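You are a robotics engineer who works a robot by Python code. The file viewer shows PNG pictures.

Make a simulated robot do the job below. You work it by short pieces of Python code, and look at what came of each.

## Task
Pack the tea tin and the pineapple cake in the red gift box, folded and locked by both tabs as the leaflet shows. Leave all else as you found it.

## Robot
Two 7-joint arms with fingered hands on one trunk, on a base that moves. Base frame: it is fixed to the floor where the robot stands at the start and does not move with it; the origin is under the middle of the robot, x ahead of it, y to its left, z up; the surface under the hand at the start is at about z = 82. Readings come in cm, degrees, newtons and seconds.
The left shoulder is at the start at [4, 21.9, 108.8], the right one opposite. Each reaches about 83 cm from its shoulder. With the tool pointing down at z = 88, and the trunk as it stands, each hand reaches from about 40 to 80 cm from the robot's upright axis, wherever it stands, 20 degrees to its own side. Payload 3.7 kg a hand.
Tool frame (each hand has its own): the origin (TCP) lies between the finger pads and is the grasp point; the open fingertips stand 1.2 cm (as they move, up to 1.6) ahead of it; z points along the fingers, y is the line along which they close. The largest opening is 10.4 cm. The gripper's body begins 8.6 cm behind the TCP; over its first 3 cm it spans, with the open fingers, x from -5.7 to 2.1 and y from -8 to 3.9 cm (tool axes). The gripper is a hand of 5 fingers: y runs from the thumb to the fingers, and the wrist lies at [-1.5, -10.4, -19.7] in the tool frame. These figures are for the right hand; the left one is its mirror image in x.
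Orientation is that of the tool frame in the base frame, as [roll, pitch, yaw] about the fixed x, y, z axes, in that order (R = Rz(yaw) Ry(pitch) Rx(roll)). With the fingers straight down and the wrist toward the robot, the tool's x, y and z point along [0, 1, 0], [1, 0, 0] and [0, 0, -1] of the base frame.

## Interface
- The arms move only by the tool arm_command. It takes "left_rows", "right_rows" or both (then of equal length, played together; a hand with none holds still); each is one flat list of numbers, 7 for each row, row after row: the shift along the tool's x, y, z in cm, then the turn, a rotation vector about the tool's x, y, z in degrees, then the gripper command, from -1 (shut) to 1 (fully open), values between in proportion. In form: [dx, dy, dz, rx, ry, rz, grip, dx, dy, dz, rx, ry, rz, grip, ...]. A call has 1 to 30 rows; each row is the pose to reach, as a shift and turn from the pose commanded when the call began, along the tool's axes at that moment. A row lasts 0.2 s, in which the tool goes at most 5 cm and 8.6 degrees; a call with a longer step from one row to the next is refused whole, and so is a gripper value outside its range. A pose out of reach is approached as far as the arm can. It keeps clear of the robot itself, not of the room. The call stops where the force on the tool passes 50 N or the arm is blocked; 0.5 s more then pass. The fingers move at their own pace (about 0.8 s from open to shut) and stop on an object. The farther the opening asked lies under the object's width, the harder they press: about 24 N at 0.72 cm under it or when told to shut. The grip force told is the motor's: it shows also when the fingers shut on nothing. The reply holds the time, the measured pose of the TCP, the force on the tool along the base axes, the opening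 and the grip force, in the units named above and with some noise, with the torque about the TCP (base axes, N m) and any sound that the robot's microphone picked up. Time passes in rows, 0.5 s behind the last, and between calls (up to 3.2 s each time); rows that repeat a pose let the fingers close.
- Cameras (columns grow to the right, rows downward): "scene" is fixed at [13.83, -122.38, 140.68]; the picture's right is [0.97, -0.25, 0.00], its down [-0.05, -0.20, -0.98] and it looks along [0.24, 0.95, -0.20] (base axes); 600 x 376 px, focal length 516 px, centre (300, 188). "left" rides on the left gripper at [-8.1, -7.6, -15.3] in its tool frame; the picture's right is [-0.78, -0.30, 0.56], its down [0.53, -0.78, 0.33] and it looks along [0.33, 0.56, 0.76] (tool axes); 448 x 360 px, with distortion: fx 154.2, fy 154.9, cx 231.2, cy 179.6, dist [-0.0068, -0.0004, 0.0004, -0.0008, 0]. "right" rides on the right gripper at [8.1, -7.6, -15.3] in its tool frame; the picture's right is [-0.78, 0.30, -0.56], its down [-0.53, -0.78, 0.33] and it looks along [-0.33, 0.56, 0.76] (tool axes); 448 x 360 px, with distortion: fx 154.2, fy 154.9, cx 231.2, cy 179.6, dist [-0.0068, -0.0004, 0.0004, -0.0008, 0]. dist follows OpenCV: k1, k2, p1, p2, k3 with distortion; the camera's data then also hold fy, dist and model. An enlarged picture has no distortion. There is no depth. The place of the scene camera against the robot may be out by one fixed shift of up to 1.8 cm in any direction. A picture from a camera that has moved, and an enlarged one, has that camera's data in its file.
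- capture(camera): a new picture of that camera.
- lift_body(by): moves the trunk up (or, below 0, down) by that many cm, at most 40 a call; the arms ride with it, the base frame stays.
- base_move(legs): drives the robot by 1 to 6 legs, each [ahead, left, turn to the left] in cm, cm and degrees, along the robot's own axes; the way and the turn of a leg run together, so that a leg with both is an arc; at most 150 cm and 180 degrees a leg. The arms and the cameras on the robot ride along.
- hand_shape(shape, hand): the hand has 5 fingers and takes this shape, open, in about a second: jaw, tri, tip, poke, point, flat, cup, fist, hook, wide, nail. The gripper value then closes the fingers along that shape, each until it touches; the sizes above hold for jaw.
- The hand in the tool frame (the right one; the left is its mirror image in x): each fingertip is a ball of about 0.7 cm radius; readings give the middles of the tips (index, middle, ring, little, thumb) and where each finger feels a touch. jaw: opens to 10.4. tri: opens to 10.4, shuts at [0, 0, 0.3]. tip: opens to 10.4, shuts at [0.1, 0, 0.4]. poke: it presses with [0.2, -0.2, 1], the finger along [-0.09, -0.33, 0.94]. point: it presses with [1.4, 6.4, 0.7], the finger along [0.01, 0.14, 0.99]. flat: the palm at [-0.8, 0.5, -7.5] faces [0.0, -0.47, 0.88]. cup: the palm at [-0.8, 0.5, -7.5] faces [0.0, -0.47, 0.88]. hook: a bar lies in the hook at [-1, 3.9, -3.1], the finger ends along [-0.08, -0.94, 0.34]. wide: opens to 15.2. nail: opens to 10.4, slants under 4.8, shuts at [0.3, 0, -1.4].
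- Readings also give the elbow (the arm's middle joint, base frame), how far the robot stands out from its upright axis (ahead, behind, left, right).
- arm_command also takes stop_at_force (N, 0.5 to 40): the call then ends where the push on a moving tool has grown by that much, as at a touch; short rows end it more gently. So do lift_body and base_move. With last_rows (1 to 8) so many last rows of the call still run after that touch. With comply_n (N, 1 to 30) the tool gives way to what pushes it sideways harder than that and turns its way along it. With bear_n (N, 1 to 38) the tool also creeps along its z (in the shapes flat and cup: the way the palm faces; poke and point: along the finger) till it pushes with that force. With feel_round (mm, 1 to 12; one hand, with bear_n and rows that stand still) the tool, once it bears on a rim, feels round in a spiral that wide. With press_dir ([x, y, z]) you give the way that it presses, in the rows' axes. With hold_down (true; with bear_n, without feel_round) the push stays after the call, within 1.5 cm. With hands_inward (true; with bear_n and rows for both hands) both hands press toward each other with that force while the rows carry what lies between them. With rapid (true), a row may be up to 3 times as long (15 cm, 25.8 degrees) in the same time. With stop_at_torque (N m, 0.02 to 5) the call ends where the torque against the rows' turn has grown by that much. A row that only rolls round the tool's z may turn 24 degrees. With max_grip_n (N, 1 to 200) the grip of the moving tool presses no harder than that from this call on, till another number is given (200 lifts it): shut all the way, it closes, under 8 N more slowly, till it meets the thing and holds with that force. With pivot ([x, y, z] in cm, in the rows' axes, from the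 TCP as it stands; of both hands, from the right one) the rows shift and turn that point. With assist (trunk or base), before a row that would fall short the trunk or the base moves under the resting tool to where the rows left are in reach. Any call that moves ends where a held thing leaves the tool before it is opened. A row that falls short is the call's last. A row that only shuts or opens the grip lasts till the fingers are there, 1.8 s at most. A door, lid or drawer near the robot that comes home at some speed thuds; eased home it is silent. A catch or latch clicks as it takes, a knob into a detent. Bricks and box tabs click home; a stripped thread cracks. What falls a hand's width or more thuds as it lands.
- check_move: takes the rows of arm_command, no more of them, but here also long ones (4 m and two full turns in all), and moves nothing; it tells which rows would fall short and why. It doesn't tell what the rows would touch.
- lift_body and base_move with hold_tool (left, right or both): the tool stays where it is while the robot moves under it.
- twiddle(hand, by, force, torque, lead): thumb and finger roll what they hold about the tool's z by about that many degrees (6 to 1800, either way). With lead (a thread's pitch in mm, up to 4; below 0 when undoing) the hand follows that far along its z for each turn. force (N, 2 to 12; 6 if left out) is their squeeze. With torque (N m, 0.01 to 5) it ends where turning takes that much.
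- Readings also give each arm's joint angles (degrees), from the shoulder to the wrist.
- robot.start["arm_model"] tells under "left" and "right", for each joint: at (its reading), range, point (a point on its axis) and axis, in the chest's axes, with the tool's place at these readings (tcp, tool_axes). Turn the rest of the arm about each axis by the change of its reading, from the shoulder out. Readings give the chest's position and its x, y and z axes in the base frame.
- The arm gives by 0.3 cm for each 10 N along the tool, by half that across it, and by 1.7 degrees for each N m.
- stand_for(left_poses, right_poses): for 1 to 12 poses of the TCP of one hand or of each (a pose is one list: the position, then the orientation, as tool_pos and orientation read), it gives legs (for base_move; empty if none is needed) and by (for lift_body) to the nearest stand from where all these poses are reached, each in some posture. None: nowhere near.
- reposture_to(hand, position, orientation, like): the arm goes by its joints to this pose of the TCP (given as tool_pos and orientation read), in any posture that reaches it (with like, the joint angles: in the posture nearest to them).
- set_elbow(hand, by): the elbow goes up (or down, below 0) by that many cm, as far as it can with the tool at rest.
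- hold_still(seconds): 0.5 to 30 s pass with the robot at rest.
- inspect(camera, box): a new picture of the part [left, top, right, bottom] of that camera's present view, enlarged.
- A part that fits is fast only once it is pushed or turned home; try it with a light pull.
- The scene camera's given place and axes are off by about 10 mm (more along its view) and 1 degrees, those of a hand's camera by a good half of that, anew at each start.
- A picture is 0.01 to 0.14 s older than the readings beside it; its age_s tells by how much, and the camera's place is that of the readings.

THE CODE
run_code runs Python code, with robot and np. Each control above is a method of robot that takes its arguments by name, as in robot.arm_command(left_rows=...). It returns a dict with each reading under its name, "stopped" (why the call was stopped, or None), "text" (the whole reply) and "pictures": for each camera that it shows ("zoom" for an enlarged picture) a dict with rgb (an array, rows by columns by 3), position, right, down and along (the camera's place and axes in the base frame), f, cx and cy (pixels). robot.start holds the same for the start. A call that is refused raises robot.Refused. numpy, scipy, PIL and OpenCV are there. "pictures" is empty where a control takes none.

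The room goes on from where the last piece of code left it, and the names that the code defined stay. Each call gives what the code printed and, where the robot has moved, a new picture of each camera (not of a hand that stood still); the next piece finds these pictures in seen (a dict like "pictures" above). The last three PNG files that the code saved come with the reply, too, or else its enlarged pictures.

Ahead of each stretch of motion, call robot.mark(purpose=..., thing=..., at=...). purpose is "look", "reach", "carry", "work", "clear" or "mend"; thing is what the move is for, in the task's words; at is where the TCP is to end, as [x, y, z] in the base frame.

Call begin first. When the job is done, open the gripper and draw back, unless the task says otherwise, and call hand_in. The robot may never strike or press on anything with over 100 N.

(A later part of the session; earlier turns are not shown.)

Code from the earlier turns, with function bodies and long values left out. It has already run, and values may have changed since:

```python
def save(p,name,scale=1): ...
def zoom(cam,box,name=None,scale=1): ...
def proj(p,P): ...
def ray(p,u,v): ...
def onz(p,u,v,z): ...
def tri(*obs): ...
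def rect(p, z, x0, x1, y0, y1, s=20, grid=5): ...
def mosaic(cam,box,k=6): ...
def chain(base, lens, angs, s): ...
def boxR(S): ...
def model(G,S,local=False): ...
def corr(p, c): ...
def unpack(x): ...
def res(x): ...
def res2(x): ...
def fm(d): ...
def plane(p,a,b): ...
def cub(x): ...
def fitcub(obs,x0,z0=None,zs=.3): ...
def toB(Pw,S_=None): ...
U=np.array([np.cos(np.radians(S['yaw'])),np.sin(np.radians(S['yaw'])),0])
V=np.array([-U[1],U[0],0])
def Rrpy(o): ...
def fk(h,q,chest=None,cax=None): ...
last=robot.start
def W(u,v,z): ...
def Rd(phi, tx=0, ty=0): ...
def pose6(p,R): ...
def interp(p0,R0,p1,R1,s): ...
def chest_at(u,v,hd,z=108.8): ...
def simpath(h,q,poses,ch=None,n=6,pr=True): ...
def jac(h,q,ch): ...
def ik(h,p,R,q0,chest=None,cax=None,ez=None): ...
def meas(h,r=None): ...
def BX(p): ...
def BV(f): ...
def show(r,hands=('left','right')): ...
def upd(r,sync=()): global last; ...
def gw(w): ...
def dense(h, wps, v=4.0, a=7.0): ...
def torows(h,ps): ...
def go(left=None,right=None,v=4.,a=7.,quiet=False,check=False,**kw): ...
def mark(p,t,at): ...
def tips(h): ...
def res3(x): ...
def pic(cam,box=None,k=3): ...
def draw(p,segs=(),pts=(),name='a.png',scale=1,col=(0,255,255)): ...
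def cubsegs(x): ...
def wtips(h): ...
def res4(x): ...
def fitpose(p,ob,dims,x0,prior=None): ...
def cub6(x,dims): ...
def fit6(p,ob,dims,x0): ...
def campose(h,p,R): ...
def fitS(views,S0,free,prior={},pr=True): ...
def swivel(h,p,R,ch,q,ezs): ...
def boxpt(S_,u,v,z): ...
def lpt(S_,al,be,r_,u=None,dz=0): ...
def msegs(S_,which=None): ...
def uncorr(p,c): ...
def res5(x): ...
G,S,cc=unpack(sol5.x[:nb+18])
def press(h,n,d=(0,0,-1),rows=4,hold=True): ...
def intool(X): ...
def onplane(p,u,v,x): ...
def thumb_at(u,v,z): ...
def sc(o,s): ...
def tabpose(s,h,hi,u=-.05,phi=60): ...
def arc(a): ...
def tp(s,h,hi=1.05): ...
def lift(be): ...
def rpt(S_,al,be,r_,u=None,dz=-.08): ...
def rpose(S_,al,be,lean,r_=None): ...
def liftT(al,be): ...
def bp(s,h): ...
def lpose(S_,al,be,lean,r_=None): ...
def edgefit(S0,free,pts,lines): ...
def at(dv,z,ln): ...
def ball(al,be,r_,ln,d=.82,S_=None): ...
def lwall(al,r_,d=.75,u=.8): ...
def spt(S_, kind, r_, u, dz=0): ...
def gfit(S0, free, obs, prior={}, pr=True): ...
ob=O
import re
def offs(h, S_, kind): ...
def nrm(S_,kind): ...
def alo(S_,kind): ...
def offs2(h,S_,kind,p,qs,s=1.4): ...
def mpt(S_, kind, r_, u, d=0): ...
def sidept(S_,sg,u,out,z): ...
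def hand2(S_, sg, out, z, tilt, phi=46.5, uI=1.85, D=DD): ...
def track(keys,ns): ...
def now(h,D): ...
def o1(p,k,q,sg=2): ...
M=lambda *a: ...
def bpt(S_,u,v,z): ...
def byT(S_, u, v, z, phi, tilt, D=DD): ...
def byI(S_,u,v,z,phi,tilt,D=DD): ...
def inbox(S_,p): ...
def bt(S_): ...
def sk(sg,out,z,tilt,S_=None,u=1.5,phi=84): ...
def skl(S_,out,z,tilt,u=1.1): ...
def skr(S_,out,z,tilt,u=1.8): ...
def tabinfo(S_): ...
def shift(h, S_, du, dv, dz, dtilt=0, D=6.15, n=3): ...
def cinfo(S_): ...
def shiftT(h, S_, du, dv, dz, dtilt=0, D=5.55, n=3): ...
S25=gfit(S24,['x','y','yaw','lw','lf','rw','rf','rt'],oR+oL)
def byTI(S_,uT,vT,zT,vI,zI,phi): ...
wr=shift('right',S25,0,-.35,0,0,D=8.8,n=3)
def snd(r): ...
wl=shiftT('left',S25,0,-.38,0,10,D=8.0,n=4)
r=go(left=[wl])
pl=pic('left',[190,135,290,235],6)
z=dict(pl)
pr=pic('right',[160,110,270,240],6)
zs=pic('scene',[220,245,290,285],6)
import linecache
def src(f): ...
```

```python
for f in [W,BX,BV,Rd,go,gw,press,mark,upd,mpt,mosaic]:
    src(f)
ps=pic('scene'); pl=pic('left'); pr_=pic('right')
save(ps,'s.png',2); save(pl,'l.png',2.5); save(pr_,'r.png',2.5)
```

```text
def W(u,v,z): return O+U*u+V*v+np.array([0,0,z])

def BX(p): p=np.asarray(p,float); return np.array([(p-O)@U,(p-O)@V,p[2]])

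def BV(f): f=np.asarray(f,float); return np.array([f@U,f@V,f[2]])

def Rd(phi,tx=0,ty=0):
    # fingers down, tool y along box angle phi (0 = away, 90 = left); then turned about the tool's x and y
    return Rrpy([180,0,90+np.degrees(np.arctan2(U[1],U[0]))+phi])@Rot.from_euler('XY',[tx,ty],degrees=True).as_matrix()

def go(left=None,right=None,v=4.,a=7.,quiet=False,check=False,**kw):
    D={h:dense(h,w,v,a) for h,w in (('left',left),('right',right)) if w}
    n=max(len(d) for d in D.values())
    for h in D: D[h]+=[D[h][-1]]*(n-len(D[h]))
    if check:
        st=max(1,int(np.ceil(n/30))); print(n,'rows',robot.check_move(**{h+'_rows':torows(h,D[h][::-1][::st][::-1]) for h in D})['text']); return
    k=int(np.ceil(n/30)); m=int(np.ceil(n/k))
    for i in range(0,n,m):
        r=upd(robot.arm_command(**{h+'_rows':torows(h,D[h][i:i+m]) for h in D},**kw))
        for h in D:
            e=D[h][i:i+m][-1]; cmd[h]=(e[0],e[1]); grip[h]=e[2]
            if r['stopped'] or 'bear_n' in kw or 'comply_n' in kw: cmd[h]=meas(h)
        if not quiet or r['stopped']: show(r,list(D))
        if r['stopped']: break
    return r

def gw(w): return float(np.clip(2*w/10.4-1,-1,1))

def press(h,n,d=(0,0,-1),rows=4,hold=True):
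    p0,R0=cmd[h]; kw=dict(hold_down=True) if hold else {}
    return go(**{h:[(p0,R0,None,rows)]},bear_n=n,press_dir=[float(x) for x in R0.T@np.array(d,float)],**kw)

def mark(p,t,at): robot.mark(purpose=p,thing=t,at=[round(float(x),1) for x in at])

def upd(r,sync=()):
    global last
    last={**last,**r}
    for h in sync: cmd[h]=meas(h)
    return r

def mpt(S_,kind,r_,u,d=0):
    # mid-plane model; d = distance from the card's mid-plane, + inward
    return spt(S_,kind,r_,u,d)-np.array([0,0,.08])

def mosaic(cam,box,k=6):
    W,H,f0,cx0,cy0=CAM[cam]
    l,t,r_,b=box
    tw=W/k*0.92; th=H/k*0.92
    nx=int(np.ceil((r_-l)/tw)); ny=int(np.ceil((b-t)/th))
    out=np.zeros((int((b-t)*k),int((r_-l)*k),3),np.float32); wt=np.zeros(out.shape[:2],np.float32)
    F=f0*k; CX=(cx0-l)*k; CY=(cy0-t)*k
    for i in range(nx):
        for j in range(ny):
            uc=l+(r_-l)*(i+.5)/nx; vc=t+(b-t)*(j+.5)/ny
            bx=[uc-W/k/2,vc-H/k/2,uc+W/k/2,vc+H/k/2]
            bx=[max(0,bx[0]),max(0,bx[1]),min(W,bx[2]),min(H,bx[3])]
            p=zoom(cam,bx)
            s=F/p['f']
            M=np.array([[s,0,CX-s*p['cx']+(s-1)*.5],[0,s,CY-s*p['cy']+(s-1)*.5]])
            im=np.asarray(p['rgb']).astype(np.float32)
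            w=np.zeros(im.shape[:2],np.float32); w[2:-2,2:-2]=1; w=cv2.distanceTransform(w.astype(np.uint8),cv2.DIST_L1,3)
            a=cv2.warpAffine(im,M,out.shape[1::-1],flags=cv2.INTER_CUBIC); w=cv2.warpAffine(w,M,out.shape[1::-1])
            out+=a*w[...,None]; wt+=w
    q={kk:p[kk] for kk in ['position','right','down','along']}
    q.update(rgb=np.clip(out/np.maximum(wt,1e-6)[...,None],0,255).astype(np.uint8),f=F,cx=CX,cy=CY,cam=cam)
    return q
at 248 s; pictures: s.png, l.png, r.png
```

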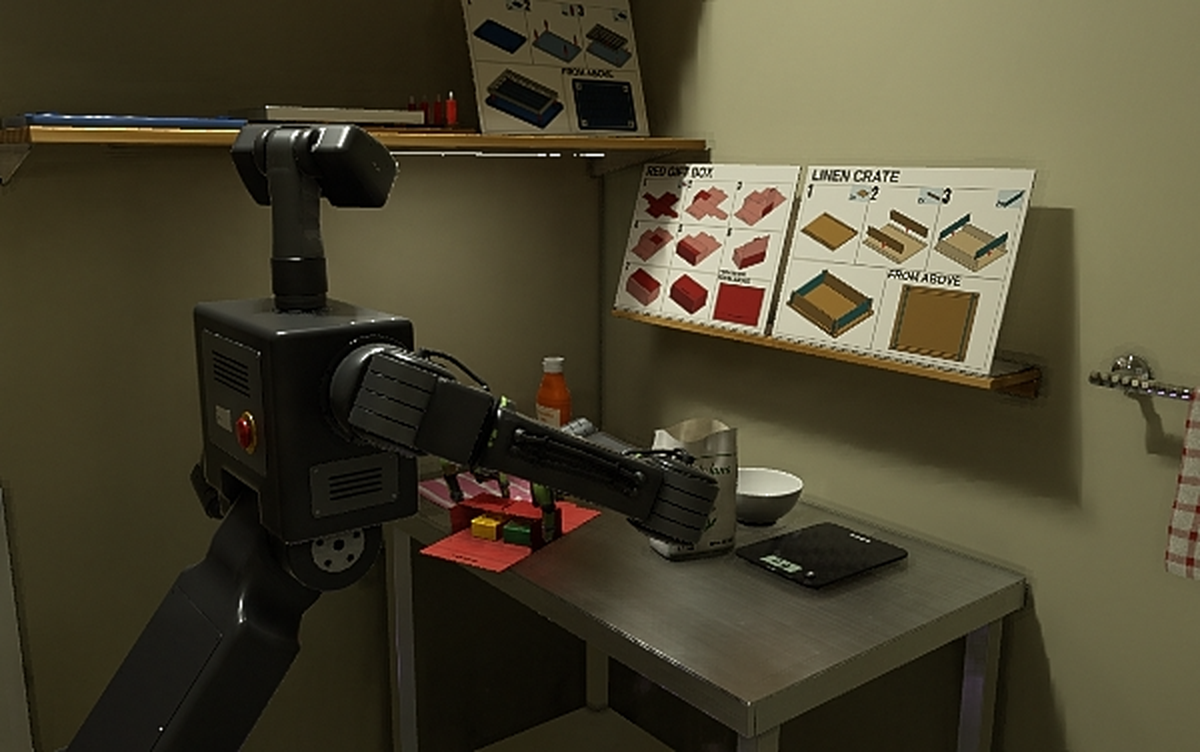

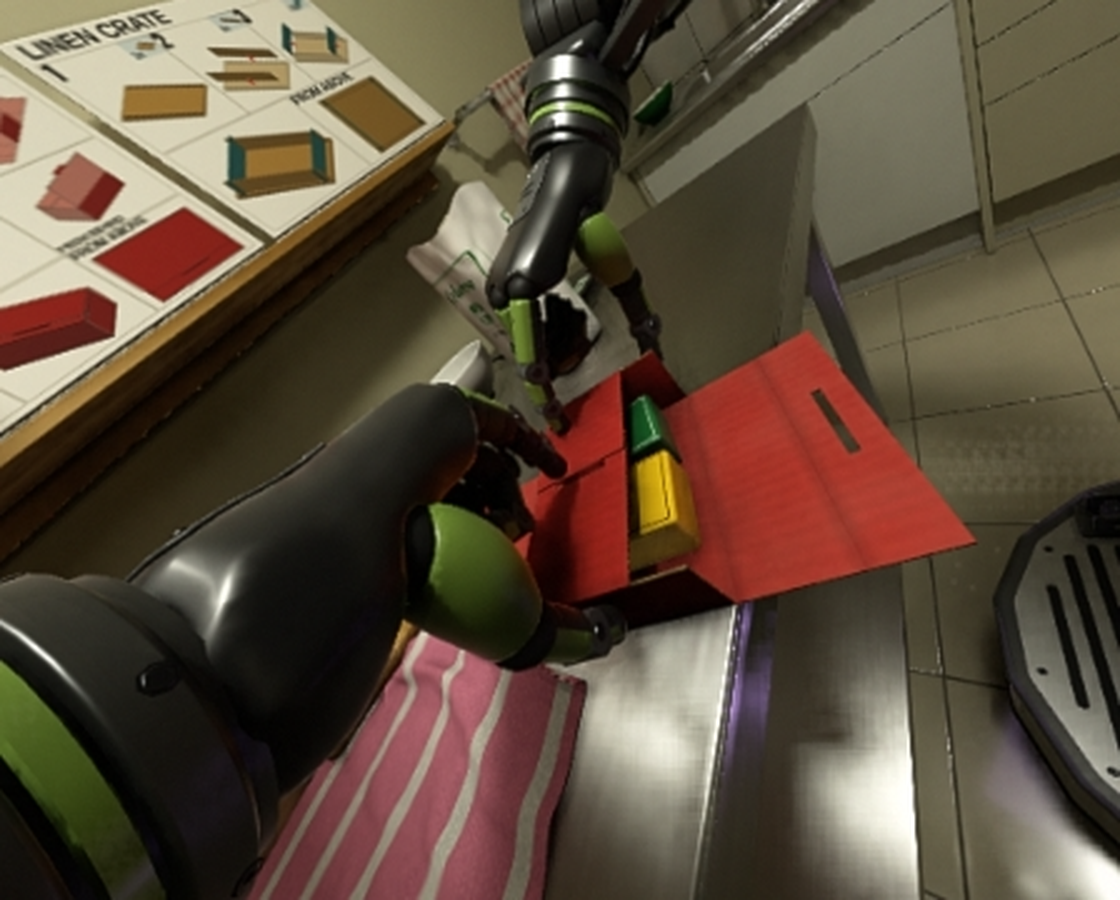

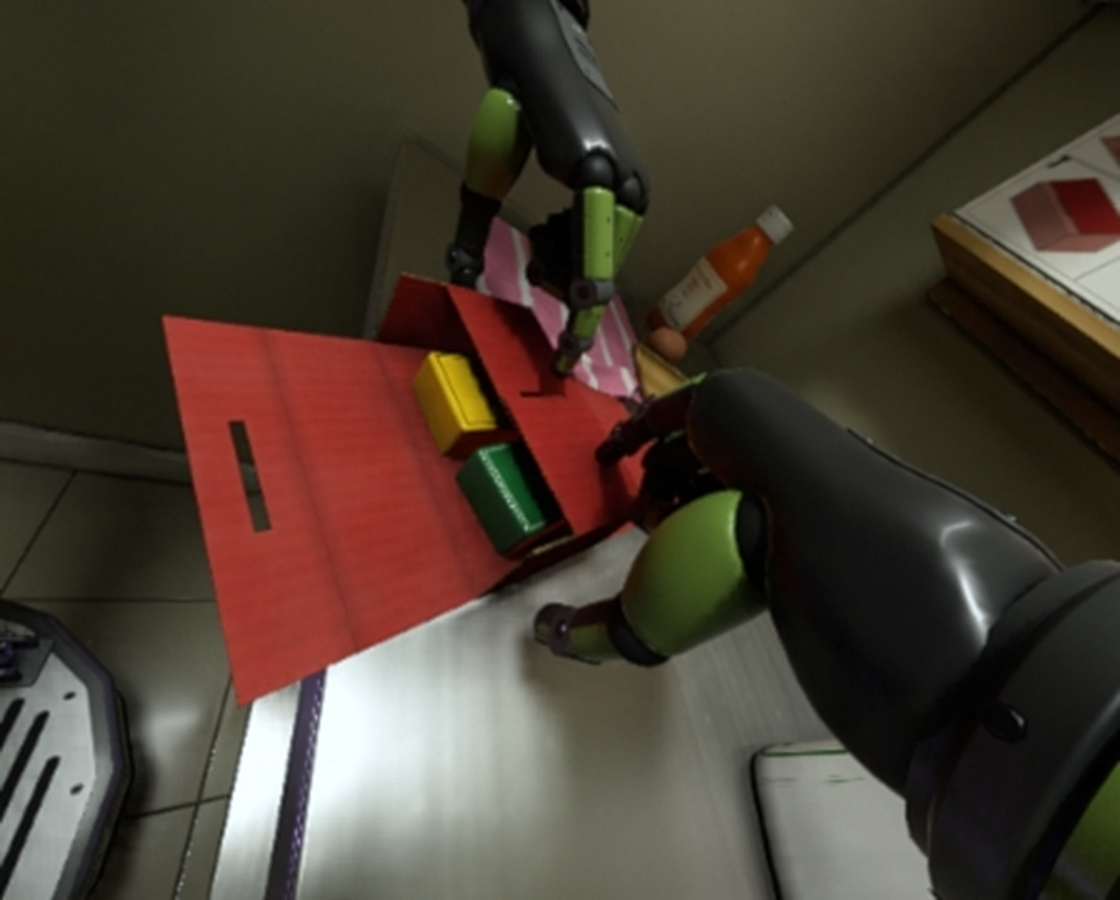

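```python
p=pic('scene',[300,76,405,172],8); save(p,'a.png',1.3)
p2=pic('scene',[195,220,320,300],6); save(p2,'b.png',1.4)
p3=pic('left',[190,120,400,270],4); save(p3,'c.png',1.3)
```

```text
at 248 s; pictures: a.png, b.png, c.png
```

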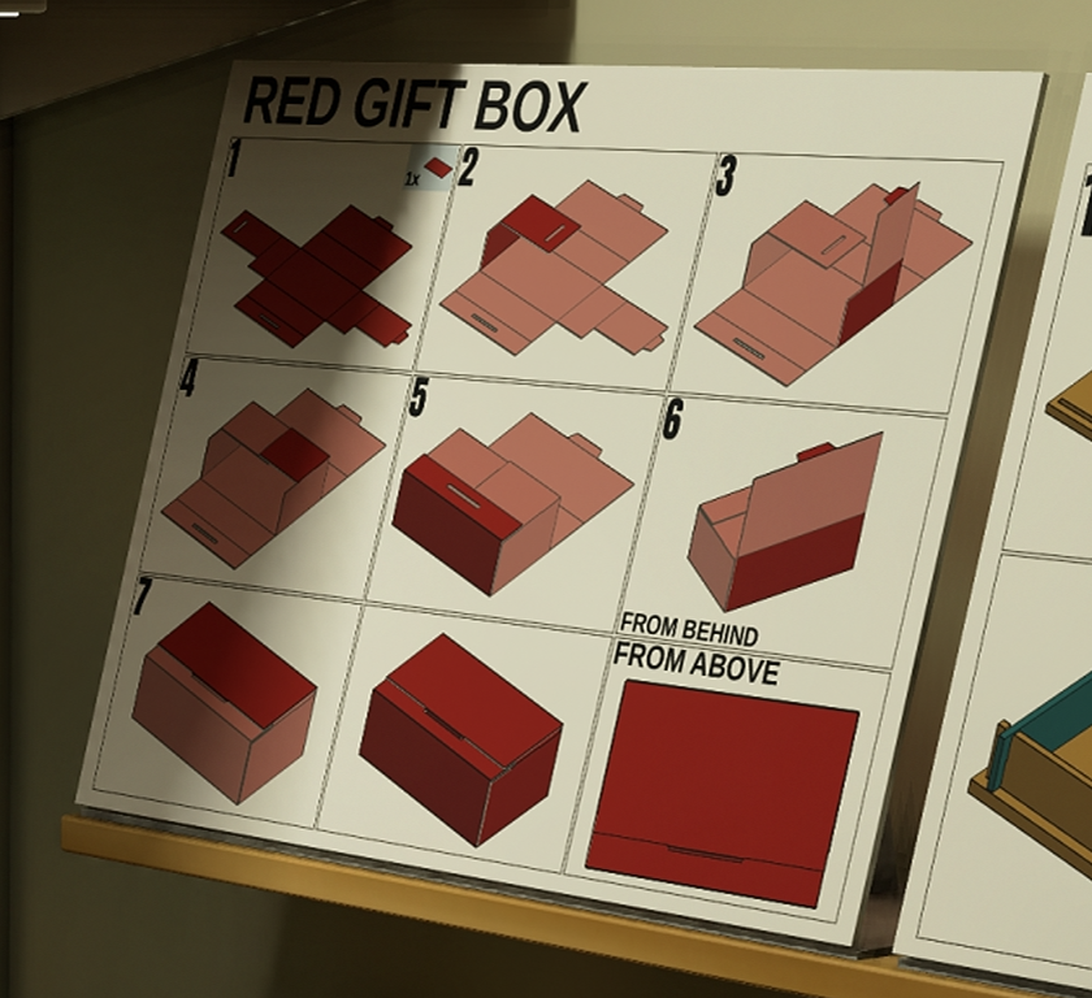

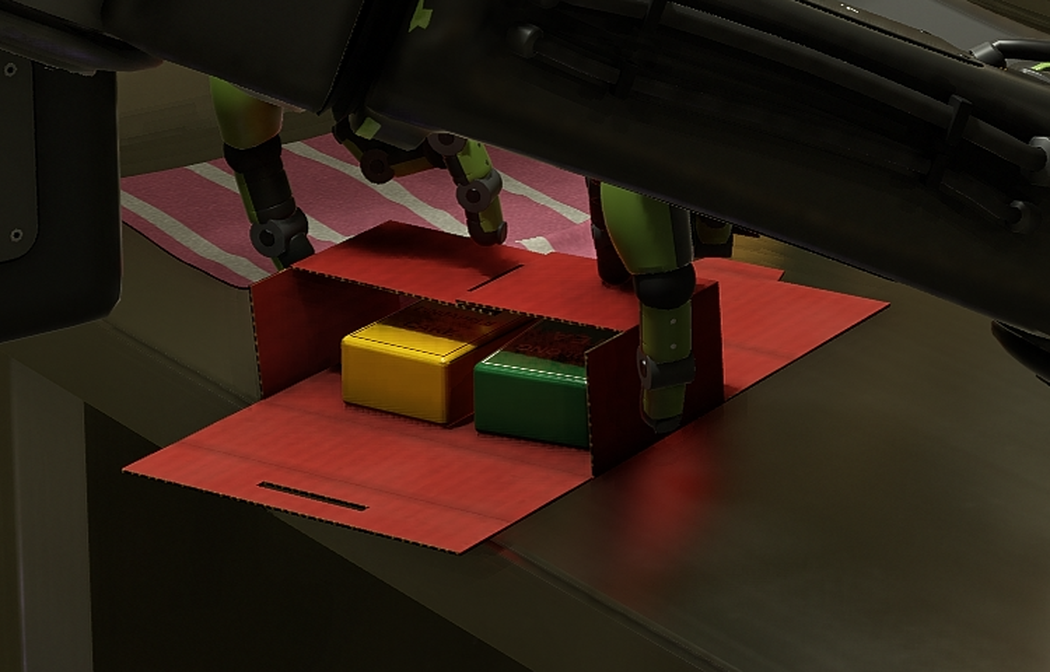

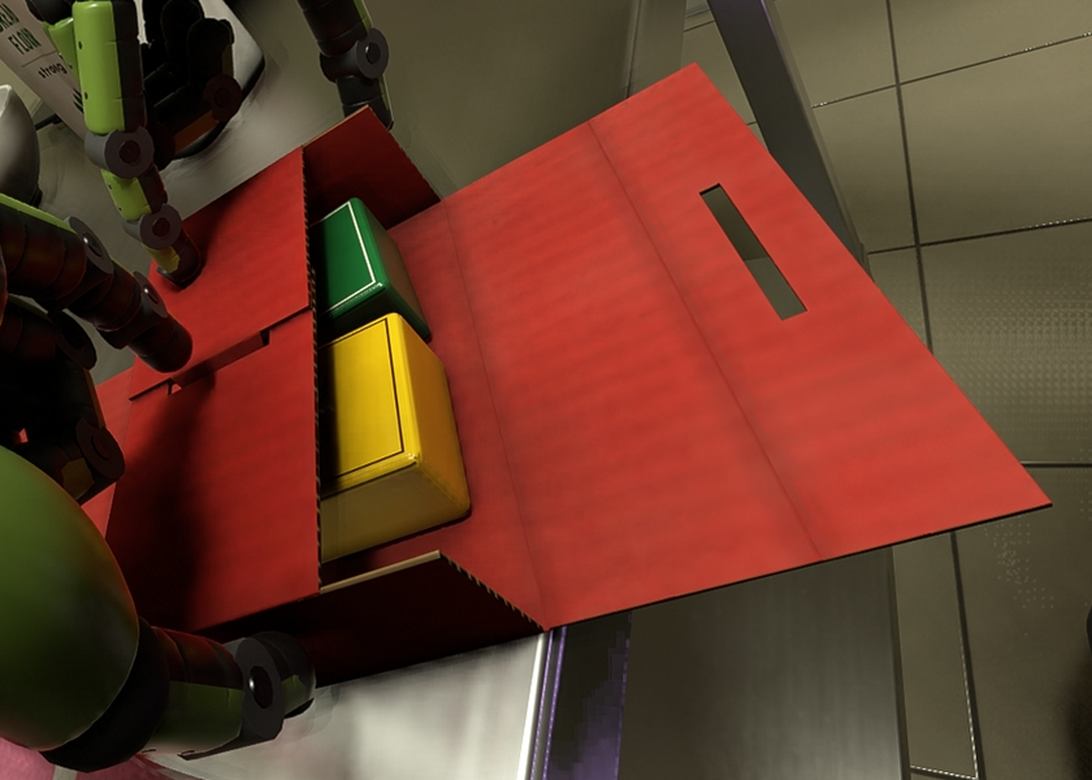

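```python
for f in [fk,ik,simpath,toB,pose6,dense,torows,show,fitS,tabinfo,cinfo,spt,chain,boxR,boxpt]:
    src(f)
am=robot.start['arm_model']
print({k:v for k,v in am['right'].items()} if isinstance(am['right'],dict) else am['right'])
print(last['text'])
```

```text
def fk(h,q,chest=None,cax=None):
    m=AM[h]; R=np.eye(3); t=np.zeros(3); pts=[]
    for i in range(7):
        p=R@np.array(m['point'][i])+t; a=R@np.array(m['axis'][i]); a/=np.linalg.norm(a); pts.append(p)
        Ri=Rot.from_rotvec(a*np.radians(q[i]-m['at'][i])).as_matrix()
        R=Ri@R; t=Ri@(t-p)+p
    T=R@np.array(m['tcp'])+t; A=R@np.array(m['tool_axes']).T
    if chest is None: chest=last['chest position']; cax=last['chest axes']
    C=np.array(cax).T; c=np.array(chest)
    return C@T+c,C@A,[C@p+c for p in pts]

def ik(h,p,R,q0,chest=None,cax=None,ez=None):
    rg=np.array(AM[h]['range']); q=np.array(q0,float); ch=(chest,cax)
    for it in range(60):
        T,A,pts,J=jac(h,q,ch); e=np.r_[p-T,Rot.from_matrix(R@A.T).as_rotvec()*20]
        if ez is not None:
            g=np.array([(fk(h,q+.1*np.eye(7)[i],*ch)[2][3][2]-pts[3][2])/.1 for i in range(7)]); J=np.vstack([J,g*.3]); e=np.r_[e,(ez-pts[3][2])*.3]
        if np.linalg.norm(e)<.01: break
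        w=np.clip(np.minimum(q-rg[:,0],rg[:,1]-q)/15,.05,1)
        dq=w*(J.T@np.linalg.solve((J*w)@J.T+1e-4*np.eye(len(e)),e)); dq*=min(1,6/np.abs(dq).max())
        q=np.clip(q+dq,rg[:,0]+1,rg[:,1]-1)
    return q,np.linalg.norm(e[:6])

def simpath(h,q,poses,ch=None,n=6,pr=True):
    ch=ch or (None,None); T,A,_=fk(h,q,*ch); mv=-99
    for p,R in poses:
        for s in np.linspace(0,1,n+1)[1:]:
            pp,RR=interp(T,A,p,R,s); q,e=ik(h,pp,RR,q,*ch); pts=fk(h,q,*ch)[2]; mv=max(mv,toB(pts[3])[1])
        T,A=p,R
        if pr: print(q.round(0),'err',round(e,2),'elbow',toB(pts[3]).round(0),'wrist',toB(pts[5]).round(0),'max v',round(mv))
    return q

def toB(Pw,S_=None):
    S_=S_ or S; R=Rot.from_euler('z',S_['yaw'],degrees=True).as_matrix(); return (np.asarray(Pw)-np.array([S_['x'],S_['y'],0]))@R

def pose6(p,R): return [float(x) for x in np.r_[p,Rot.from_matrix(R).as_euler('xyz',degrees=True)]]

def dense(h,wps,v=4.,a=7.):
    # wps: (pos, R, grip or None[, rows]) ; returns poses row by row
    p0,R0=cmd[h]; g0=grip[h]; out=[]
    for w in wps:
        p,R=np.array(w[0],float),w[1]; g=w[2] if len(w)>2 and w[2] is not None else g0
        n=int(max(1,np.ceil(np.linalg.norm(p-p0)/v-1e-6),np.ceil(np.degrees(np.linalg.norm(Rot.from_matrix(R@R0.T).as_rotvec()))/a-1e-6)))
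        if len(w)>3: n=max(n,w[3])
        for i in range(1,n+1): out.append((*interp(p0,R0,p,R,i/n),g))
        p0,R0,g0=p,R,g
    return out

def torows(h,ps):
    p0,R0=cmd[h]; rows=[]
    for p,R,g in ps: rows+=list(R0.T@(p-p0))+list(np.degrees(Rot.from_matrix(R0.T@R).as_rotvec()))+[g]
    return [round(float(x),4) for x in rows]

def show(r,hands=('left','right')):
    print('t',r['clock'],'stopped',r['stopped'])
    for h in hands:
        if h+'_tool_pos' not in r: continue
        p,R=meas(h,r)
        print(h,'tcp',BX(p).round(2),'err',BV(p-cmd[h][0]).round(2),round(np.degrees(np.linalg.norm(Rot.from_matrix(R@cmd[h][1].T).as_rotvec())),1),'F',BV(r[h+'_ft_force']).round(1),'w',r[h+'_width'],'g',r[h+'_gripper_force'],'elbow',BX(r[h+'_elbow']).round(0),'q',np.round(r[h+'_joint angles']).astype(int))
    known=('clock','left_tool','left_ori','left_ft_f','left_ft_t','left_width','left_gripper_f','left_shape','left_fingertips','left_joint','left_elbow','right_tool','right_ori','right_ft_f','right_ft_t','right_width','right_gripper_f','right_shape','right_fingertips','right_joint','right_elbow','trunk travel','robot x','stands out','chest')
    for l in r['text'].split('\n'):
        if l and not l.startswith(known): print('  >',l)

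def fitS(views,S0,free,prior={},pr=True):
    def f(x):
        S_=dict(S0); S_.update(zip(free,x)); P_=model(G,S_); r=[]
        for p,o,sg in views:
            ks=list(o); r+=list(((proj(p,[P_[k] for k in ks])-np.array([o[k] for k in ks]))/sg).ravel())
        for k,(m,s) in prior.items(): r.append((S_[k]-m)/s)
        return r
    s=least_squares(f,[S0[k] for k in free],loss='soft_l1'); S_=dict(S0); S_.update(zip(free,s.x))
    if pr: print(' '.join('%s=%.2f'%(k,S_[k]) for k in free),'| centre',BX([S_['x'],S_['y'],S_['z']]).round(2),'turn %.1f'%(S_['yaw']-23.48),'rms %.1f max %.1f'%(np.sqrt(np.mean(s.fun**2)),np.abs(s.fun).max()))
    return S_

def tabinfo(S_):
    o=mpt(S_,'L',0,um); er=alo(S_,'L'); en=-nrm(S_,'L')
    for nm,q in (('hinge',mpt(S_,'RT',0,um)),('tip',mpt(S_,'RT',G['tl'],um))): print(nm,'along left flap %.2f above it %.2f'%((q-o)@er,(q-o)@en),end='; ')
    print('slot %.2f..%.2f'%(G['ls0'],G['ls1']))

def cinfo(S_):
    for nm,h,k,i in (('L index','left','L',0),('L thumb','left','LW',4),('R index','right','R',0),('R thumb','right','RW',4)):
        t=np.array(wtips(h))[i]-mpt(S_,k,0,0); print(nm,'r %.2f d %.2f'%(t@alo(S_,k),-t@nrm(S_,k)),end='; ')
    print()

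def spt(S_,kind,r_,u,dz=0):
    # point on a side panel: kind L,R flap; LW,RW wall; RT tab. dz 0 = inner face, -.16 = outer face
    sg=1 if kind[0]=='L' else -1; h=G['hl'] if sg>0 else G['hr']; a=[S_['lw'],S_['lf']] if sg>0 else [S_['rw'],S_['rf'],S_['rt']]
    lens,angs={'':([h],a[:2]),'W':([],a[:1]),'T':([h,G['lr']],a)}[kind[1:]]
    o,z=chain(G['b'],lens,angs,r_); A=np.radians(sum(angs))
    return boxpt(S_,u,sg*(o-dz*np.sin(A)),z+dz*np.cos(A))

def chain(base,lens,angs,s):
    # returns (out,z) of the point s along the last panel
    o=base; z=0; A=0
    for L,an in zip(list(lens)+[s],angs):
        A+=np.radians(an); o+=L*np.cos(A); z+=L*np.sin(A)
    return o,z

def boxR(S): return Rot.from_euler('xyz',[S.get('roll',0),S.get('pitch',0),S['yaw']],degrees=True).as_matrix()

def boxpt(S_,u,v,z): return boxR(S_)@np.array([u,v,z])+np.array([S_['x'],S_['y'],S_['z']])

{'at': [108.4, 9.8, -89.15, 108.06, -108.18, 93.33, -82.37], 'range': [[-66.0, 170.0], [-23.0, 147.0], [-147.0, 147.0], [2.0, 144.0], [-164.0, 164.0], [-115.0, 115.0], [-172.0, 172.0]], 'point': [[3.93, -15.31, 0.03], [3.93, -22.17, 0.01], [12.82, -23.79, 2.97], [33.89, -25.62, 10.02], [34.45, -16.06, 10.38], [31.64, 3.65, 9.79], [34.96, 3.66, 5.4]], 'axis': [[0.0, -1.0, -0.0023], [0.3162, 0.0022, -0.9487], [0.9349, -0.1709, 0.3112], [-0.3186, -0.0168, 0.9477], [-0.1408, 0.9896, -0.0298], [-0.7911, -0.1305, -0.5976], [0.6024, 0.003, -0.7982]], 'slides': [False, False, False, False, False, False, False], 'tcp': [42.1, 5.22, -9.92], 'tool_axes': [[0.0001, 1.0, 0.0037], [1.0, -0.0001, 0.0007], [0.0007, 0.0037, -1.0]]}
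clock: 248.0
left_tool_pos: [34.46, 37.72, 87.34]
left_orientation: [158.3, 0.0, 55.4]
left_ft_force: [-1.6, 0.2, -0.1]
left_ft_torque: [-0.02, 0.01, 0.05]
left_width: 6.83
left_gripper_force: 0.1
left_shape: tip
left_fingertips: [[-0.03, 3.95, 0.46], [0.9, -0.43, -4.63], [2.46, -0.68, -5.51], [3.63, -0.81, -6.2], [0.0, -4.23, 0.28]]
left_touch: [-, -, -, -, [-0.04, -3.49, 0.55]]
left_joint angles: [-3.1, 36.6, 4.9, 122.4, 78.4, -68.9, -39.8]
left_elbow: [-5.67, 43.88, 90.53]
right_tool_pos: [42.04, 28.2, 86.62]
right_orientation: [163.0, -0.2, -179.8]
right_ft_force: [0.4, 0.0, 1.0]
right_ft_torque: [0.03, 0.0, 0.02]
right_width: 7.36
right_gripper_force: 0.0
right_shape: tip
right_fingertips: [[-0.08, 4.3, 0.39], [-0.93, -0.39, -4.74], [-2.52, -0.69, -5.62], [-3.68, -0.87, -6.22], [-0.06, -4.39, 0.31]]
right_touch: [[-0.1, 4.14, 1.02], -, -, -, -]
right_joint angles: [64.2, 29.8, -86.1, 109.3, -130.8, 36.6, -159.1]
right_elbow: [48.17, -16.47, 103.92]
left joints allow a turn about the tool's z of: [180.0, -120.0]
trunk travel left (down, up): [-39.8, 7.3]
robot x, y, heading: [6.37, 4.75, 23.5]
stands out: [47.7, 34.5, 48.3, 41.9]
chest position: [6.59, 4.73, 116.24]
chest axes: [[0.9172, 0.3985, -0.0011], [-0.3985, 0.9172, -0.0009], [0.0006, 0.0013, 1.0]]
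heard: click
at 248 s; pictures: none, as the robot has not moved
```

```python
def sim2(h,q,poses,ch=(None,None),n=4,ez=None):
    T,A,_=fk(h,q,*ch)
    for p,R,lab in poses:
        for s in np.linspace(0,1,n+1)[1:]:
            pp,RR=interp(T,A,p,R,s); q,e=ik(h,pp,RR,q,*ch,ez=ez); pts=fk(h,q,*ch)[2]
        T,A=p,R
        print(lab,q.round(0),'err',round(e,2),'elbow',BX(pts[3]).round(0),'wrist',BX(pts[5]).round(0))
    return q
qR=np.array(last['right_joint angles']); qL=np.array(last['left_joint angles'])
print('right'); sim2('right',qR,[(W(-2,3,86.3),Rd(ph,0,0),ph) for ph in range(20,-201,-20)])
print('left'); sim2('left',qL,[(W(-2,3,86.3),Rd(ph,0,0),ph) for ph in range(-40,221,20)])
print(BX(last['chest position']))
```

```text
right
20 [  59.    0.  -79.   97. -154.   89. -113.] err 0.0 elbow [-13. -31. 100.] wrist [-11.  -2. 106.]
0 [  59.   -6.  -80.   92. -159.  102.  -97.] err 0.0 elbow [-13. -27. 100.] wrist [-12.   2. 106.]
-20 [  58.  -13.  -79.   84. -161.  112.  -82.] err 0.0 elbow [-14. -24. 101.] wrist [-12.   5. 106.]
-40 [  70.  -18.  -89.   73. -140.  114.  -56.] err 0.01 elbow [-13. -21. 106.] wrist [-11.   9. 106.]
-60 [  76.  -22.  -95.   59. -124.  114.  -39.] err 2.64 elbow [-12. -19. 109.] wrist [ -7.  10. 106.]
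-80 [  78.  -22.  -98.   46. -111.  114.  -26.] err 7.96 elbow [-12. -19. 110.] wrist [  0.   7. 105.]
-100 [  79.  -22. -101.   33.  -99.  114.  -14.] err 12.06 elbow [-12. -19. 111.] wrist [  6.   4. 105.]
-120 [  79.  -22. -101.   21.  -90.  114.   -1.] err 14.73 elbow [-12. -19. 110.] wrist [ 10.  -0. 105.]
-140 [ 79. -22. -98.  14. -84. 114.  13.] err 15.02 elbow [-12. -19. 110.] wrist [ 12.  -3. 105.]
-160 [ 78. -22. -89.  14. -82. 113.  31.] err 13.38 elbow [-12. -19. 110.] wrist [ 12.  -3. 105.]
-180 [ 78. -22. -90.  15. -72. 107.  47.] err 8.86 elbow [-12. -19. 110.] wrist [ 12.  -3. 105.]
-200 [ 78. -19. -89.  31. -66.  96.  70.] err 0.0 elbow [-12. -20. 110.] wrist [  8.   1. 106.]
left
-40 [ 19.  28. -20. 123.  41. -89.  -1.] err 0.0 elbow [-29.  25.  90.] wrist [ -9.  11. 106.]
-20 [ 17.  23. -23. 127.  23. -94.  17.] err 0.0 elbow [-30.  23.  89.] wrist [-11.   8. 106.]
0 [  17.   17.  -26.  128.    5. -103.   32.] err 0.0 elbow [-30.  20.  88.] wrist [-12.   5. 106.]
20 [  18.   10.  -30.  126.  -11. -112.   44.] err 0.0 elbow [-29.  16.  87.] wrist [-12.   1. 106.]
40 [  15.   -6.  -25.  120.  -36. -114.   44.] err 0.01 elbow [-31.   7.  86.] wrist [-11.  -3. 106.]
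60 [  15.  -18.  -20.  113.  -55. -114.   51.] err 0.01 elbow [-31.   1.  88.] wrist [ -9.  -5. 106.]
80 [  18.  -22.  -14.  104.  -66. -114.   64.] err 3.66 elbow [-29.  -1.  89.] wrist [ -5.  -6. 105.]
100 [  24.  -22.   -7.   96.  -75. -114.   77.] err 9.74 elbow [-26.  -1.  90.] wrist [ -1.  -3. 104.]
120 [  31.  -22.    4.   90.  -83. -114.   90.] err 16.18 elbow [-23.  -0.  92.] wrist [  3.   1. 105.]
140 [  39.  -22.   18.   87.  -91. -114.  102.] err 22.48 elbow [-20.  -0.  94.] wrist [  6.   7. 107.]
160 [  47.  -22.   33.   88.  -99. -114.  116.] err 28.07 elbow [-17.   0.  97.] wrist [  6.  14. 109.]
180 [  55.  -22.   49.   94. -103. -114.  131.] err 32.24 elbow [-15.   1. 100.] wrist [  3.  22. 111.]
200 [  79.  -22.   92.   97.  -98. -114.  156.] err 25.28 elbow [-11.   1. 111.] wrist [ -1.  29. 108.]
220 [ 110.  -22.  146.   84. -116.  -86.  171.] err 4.72 elbow [-12.   0. 125.] wrist [  7.  14. 106.]
[-44.13923696 -10.42111387 116.24      ]
at 248 s; pictures: none, as the robot has not moved
```

```python
def hp(S_,ball,u,v,z,phi,tilt,lean,D):
    # pose from one ball's place (box coordinates); lean>0: hand leans right
    R=Rd(S_['yaw']-23.48+phi,-tilt,lean); p=bpt(S_,u,v,z)
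    return (p+R[:,1]*D if ball=='T' else p,R,D)
def tcp(k): I,R,D=k; return I-R@np.array([0,D/2,.33]),R
def simk(h,q,keys,back=0,up=0,side=0,ez=None,n=5):
    ch=(np.array(last['chest position'])-U*back+V*side+[0,0,up],last['chest axes'])
    return sim2(h,q,[(*tcp(k),i) for i,k in enumerate(keys)],ch,n=n,ez=ez)
Sa=dict(S25)
Sb=dict(S25); c_=W(-3.5,1,82.2); Sb.update(x=c_[0],y=c_[1],yaw=23.48+6)
KL=[hp(Sa,'T',-13.6,-4,81.3,-30,25,-15,4.4),hp(Sa,'T',-10.34,-4,84.1,-30,-10,-15,4.4),hp(Sa,'T',-7.7,-4,83.25,-30,30,-15,4.4),
    hp(Sa,'T',-10.4,6,81.4,-10,30,-35,4.4),hp(Sa,'T',-5.25,6.2,86,0,0,-40,11.5),hp(Sb,'T',-5.25,6.2,86,0,5,-40,10.4),hp(Sb,'T',-5.25,6.2,86,14,0,-40,11.8)]
KR=[hp(Sa,'I',14,-2,83.2,15,0,10,3.4),hp(Sb,'I',19,0,83.2,15,-22,10,3.4),hp(Sb,'I',16.5,0,83.3,15,5,10,3.4),hp(Sb,'I',17.5,4,83.2,15,-25,10,3.4),hp(Sb,'I',5.3,4,92,35,0,10,11),hp(Sb,'I',-1,-3,88.4,35,10,10,11)]
for back in (0,8):
    print('back',back); simk('left',qL,KL,back); simk('right',qR,KR,back)
print(robot.stand_for(left_poses=[pose6(*tcp(k)) for k in KL[:6]],right_poses=[pose6(*tcp(k)) for k in KR])['text'])
draw(p3,msegs(S25),name='a.png',scale=1.4)
p4=pic('right',[50,90,290,300],4); draw(p4,msegs(S25),name='b.png',scale=1.2)
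```

```text
back 0
0 [-40. -10. -14. 140.  10. -42. -15.] err 0.0 elbow [-59.   5.  91.] wrist [-30.   4.  95.]
1 [  -2.  -20.   -8.  133.   -6. -106.   -3.] err 0.0 elbow [-39.  -0.  87.] wrist [-16.   4. 104.]
2 [-30. -13.  -6. 137.  20. -47. -21.] err 0.01 elbow [-54.   4.  88.] wrist [-25.   6.  96.]
3 [-48.   7.   6. 136.  58. -20. -21.] err 0.0 elbow [-62.  15.  94.] wrist [-33.  15.  91.]
4 [-11.  -1.  20. 137.  32. -81.  26.] err 0.0 elbow [-45.  12.  85.] wrist [-21.  19. 100.]
5 [ -7.   5.  17. 130.  44. -80.  16.] err 0.0 elbow [-42.  15.  85.] wrist [-17.  20. 100.]
6 [ -7.  -0.  17. 133.  30. -81.  26.] err 0.0 elbow [-42.  12.  85.] wrist [-18.  18. 100.]
0 [  67.   -1.  -81.   66. -127.   52. -144.] err 0.0 elbow [-11. -30. 104.] wrist [  3.  -4. 103.]
1 [  78.  -22.  -83.    4.  -97.   63. -167.] err 2.0 elbow [-12. -19. 111.] wrist [ 15.  -8. 105.]
2 [  79.  -22.  -81.    3.  -82.   52. -171.] err 11.51 elbow [-12. -19. 111.] wrist [ 15.  -8. 106.]
3 [  78.  -22.  -89.    5.  -93.   64. -161.] err 6.28 elbow [-12. -19. 111.] wrist [ 14.  -7. 105.]
4 [  94.  -22.  -82.    3.  -81.   87. -171.] err 20.61 elbow [-12. -19. 118.] wrist [ 16.  -8. 120.]
5 [  89.  -22.  -84.    3.  -83.   90. -171.] err 26.31 elbow [-12. -19. 116.] wrist [ 16.  -8. 115.]
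back 8
0 [-21.  -9. -12. 131.   8. -50.  -7.] err 0.0 elbow [-58.   6.  86.] wrist [-30.   4.  95.]
1 [  12.  -15.   -5.  118.   -0. -104.    3.] err 0.0 elbow [-40.   3.  87.] wrist [-16.   4. 104.]
2 [-12.  -9.  -6. 126.  16. -51. -12.] err 0.0 elbow [-53.   6.  85.] wrist [-25.   6.  96.]
3 [-30.   3.   7. 129.  45. -32.  -9.] err 0.0 elbow [-62.  13.  88.] wrist [-33.  15.  91.]
4 [  3.  -0.  17. 123.  27. -81.  26.] err 0.0 elbow [-45.  12.  85.] wrist [-21.  19. 100.]
5 [  8.   4.  14. 115.  40. -80.  14.] err 0.0 elbow [-42.  14.  85.] wrist [-17.  20. 100.]
6 [  7.  -0.  14. 119.  26. -80.  25.] err 0.0 elbow [-43.  12.  85.] wrist [-18.  18. 100.]
0 [  76.  -15.  -93.   29.  -93.   41. -171.] err 0.16 elbow [-19. -23. 109.] wrist [  3.  -4. 103.]
1 [  76.  -20.  -63.   11. -120.   57. -165.] err 5.99 elbow [-20. -20. 110.] wrist [  6.  -7. 105.]
2 [  62.   -8.  -59.   44. -144.   49. -150.] err 0.0 elbow [-20. -26. 103.] wrist [  2.  -7. 102.]
3 [  78.  -22.  -67.    3. -116.   56. -164.] err 9.34 elbow [-20. -19. 111.] wrist [  7.  -8. 105.]
4 [  71.    9.  -74.   86. -122.   65. -144.] err 0.01 elbow [-18. -36. 107.] wrist [ -7.  -9. 111.]
5 [  58.   29.  -76.  112. -139.   55. -136.] err 0.0 elbow [-24. -46. 102.] wrist [-15. -18. 105.]
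legs: [[0.0, 7.5, 0.0], [0.0, 0.0, 15.0]]
by: 0.0
at 248 s; pictures: scene, a.png, b.png
```

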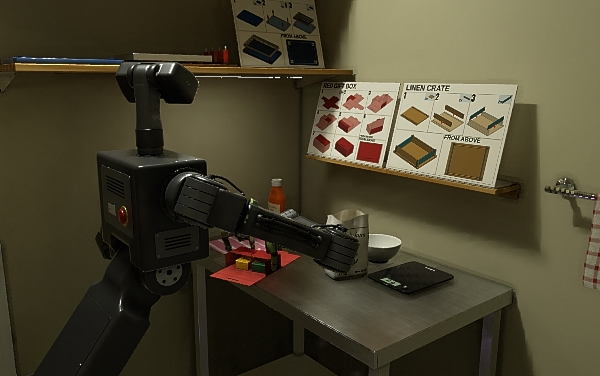

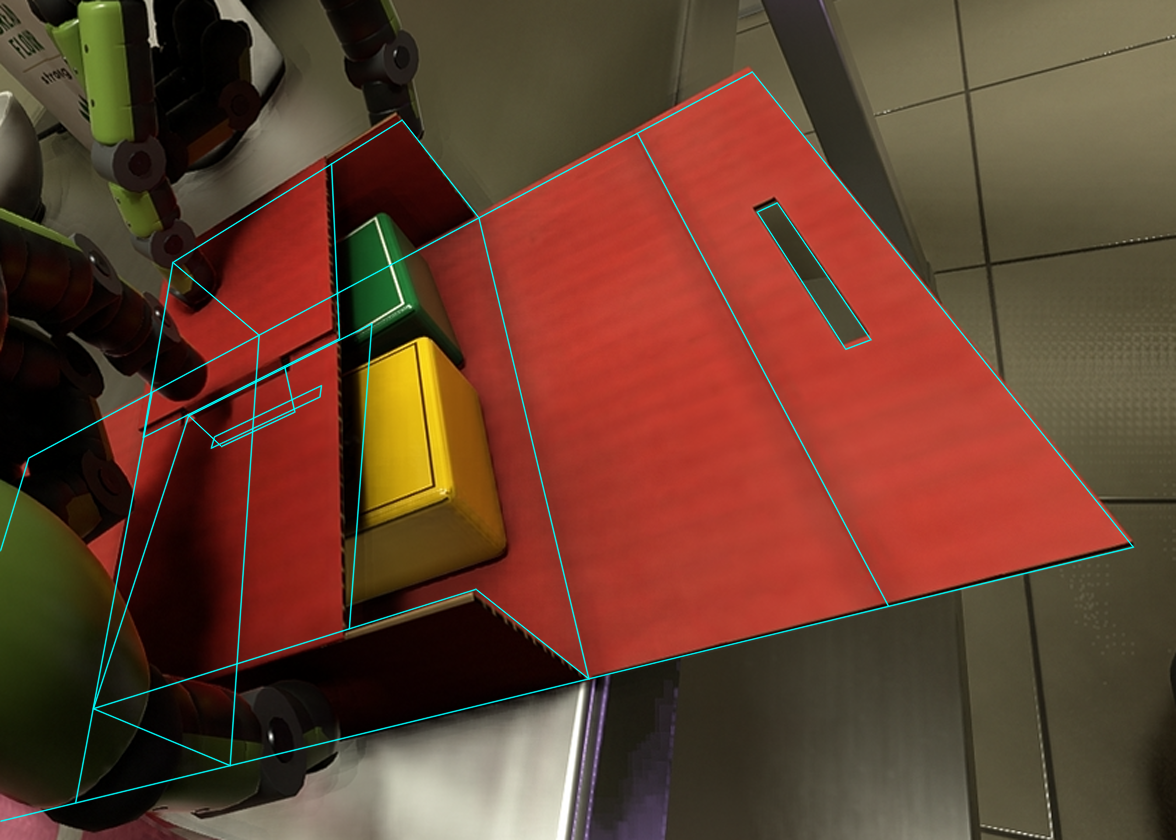

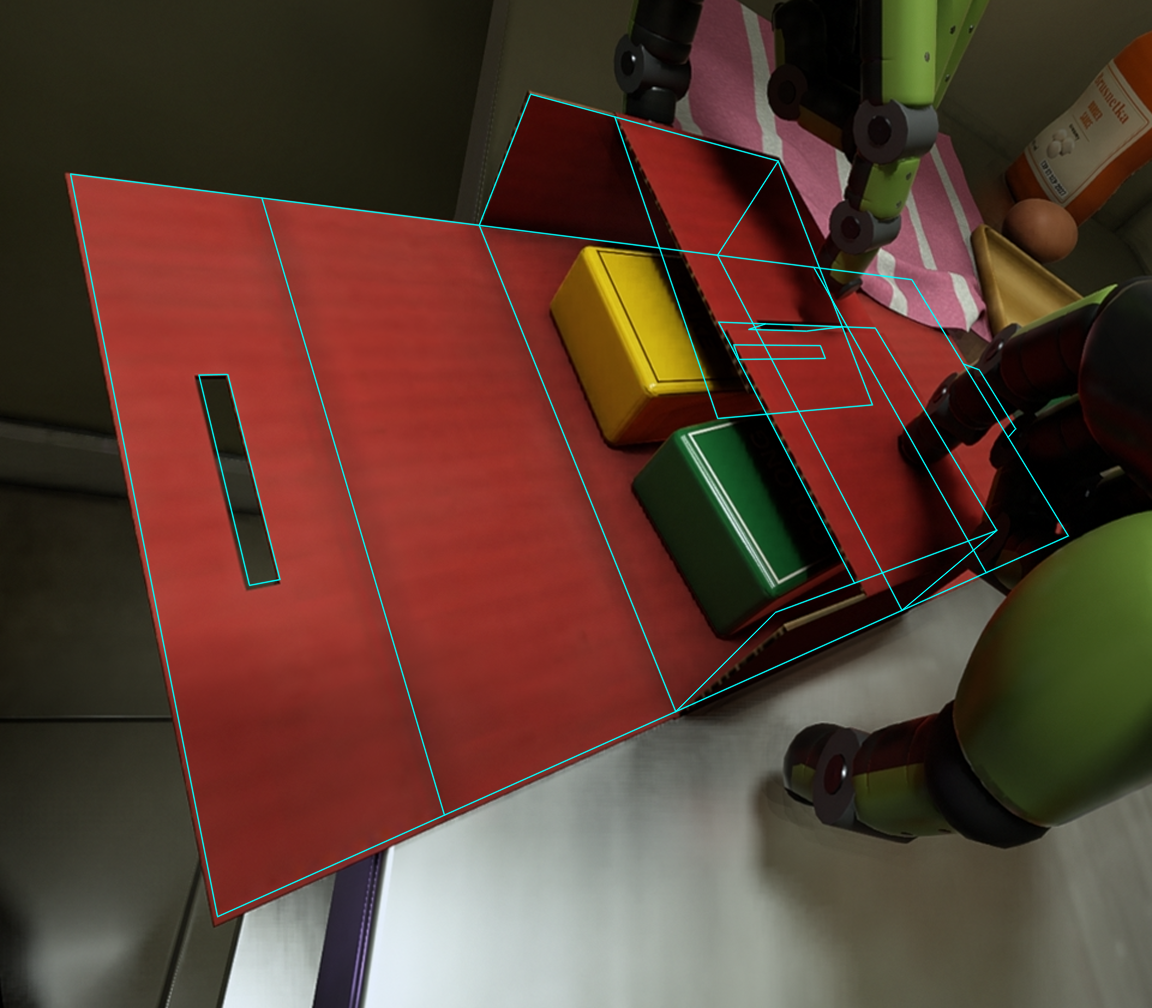

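```python
# torso extent from the scene picture
def onv(p,xy,v):
    o,d=ray(p,xy) if isinstance(ray(p,xy),tuple) else (np.array(p['position']),ray(p,xy))
    d=np.ravel(d); t=(v-BX(o)[1])/(d@V); return BX(o+t*d)
for nm,q in dict(frontTop=(413,320),frontBot=(417,513),backBot=(285,545),waistFront=(382,550),waistBot=(338,590)).items():
    print(nm,[onv(ps,np.array(q)/2,v).round(1).tolist() for v in (-24,-18)])
a1=pic('right',[185,20,275,160],6); save(a1,'a.png',1.3)     # left hand seen by right cam
a2=pic('left',[185,75,285,185],6); save(a2,'b.png',1.5)      # right hand seen by left cam
a3=pic('left',[150,135,260,275],6); save(a3,'c.png',1.3)     # left hand own cam
```

```text
Traceback (most recent call last):
  File "code159", line 7, in <module>
    print(nm,[onv(ps,np.array(q)/2,v).round(1).tolist() for v in (-24,-18)])
              ~~~^^^^^^^^^^^^^^^^^^^^
  File "code159", line 4, in onv
    o,d=ray(p,xy) if isinstance(ray(p,xy),tuple) else (np.array(p['position']),ray(p,xy))
                                ~~~^^^^^^
TypeError: ray() missing 1 required positional argument: 'v'
at 248 s; pictures: none, as the robot has not moved
```

```python
for f in (ray,onz,proj): src(f)
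def rayd(p,xy):
    r_=ray(p,xy[0],xy[1]); return (np.array(r_[0]),np.array(r_[1])) if isinstance(r_,tuple) else (np.array(p['position']),np.ravel(r_))
def onv(p,xy,v):
    o,d=rayd(p,xy); t=(v-BX(o)[1])/(d@V); return BX(o+t*d)
for nm,q in dict(frontTop=(413,320),frontBot=(417,513),backBot=(285,545),waistFront=(382,550),waistBot=(338,590)).items():
    print(nm,[onv(ps,np.array(q)/2,v).round(1).tolist() for v in (-24,-18)])
a1=pic('right',[185,20,275,160],6); save(a1,'a.png',1.3)     # left hand seen by right cam
a2=pic('left',[185,75,285,185],6); save(a2,'b.png',1.5)      # right hand seen by left cam
a3=pic('left',[150,135,260,275],6); save(a3,'c.png',1.3)     # left hand own cam
```

```text
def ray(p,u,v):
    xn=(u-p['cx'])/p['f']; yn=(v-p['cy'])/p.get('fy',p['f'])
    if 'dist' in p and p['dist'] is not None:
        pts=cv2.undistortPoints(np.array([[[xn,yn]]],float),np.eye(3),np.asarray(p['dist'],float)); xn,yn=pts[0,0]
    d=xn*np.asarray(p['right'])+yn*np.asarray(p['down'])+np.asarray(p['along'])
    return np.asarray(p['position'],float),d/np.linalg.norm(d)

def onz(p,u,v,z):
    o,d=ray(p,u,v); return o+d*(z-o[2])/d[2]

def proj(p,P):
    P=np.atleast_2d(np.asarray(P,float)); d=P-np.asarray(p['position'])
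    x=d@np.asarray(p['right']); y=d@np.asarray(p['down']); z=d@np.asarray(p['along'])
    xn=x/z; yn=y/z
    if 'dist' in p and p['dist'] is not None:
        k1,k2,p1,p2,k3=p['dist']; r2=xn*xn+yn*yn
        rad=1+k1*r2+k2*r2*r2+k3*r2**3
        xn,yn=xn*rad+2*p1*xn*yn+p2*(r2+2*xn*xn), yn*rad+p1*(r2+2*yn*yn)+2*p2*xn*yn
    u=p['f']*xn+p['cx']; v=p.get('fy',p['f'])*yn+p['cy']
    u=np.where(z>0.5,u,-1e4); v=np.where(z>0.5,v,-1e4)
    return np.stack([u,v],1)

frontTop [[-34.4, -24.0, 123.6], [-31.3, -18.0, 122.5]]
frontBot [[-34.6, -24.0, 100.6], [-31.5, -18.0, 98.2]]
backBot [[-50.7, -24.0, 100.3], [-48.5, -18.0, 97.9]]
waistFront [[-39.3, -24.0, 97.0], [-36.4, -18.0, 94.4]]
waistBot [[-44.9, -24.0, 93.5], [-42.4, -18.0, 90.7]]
at 248 s; pictures: a.png, b.png, c.png
```

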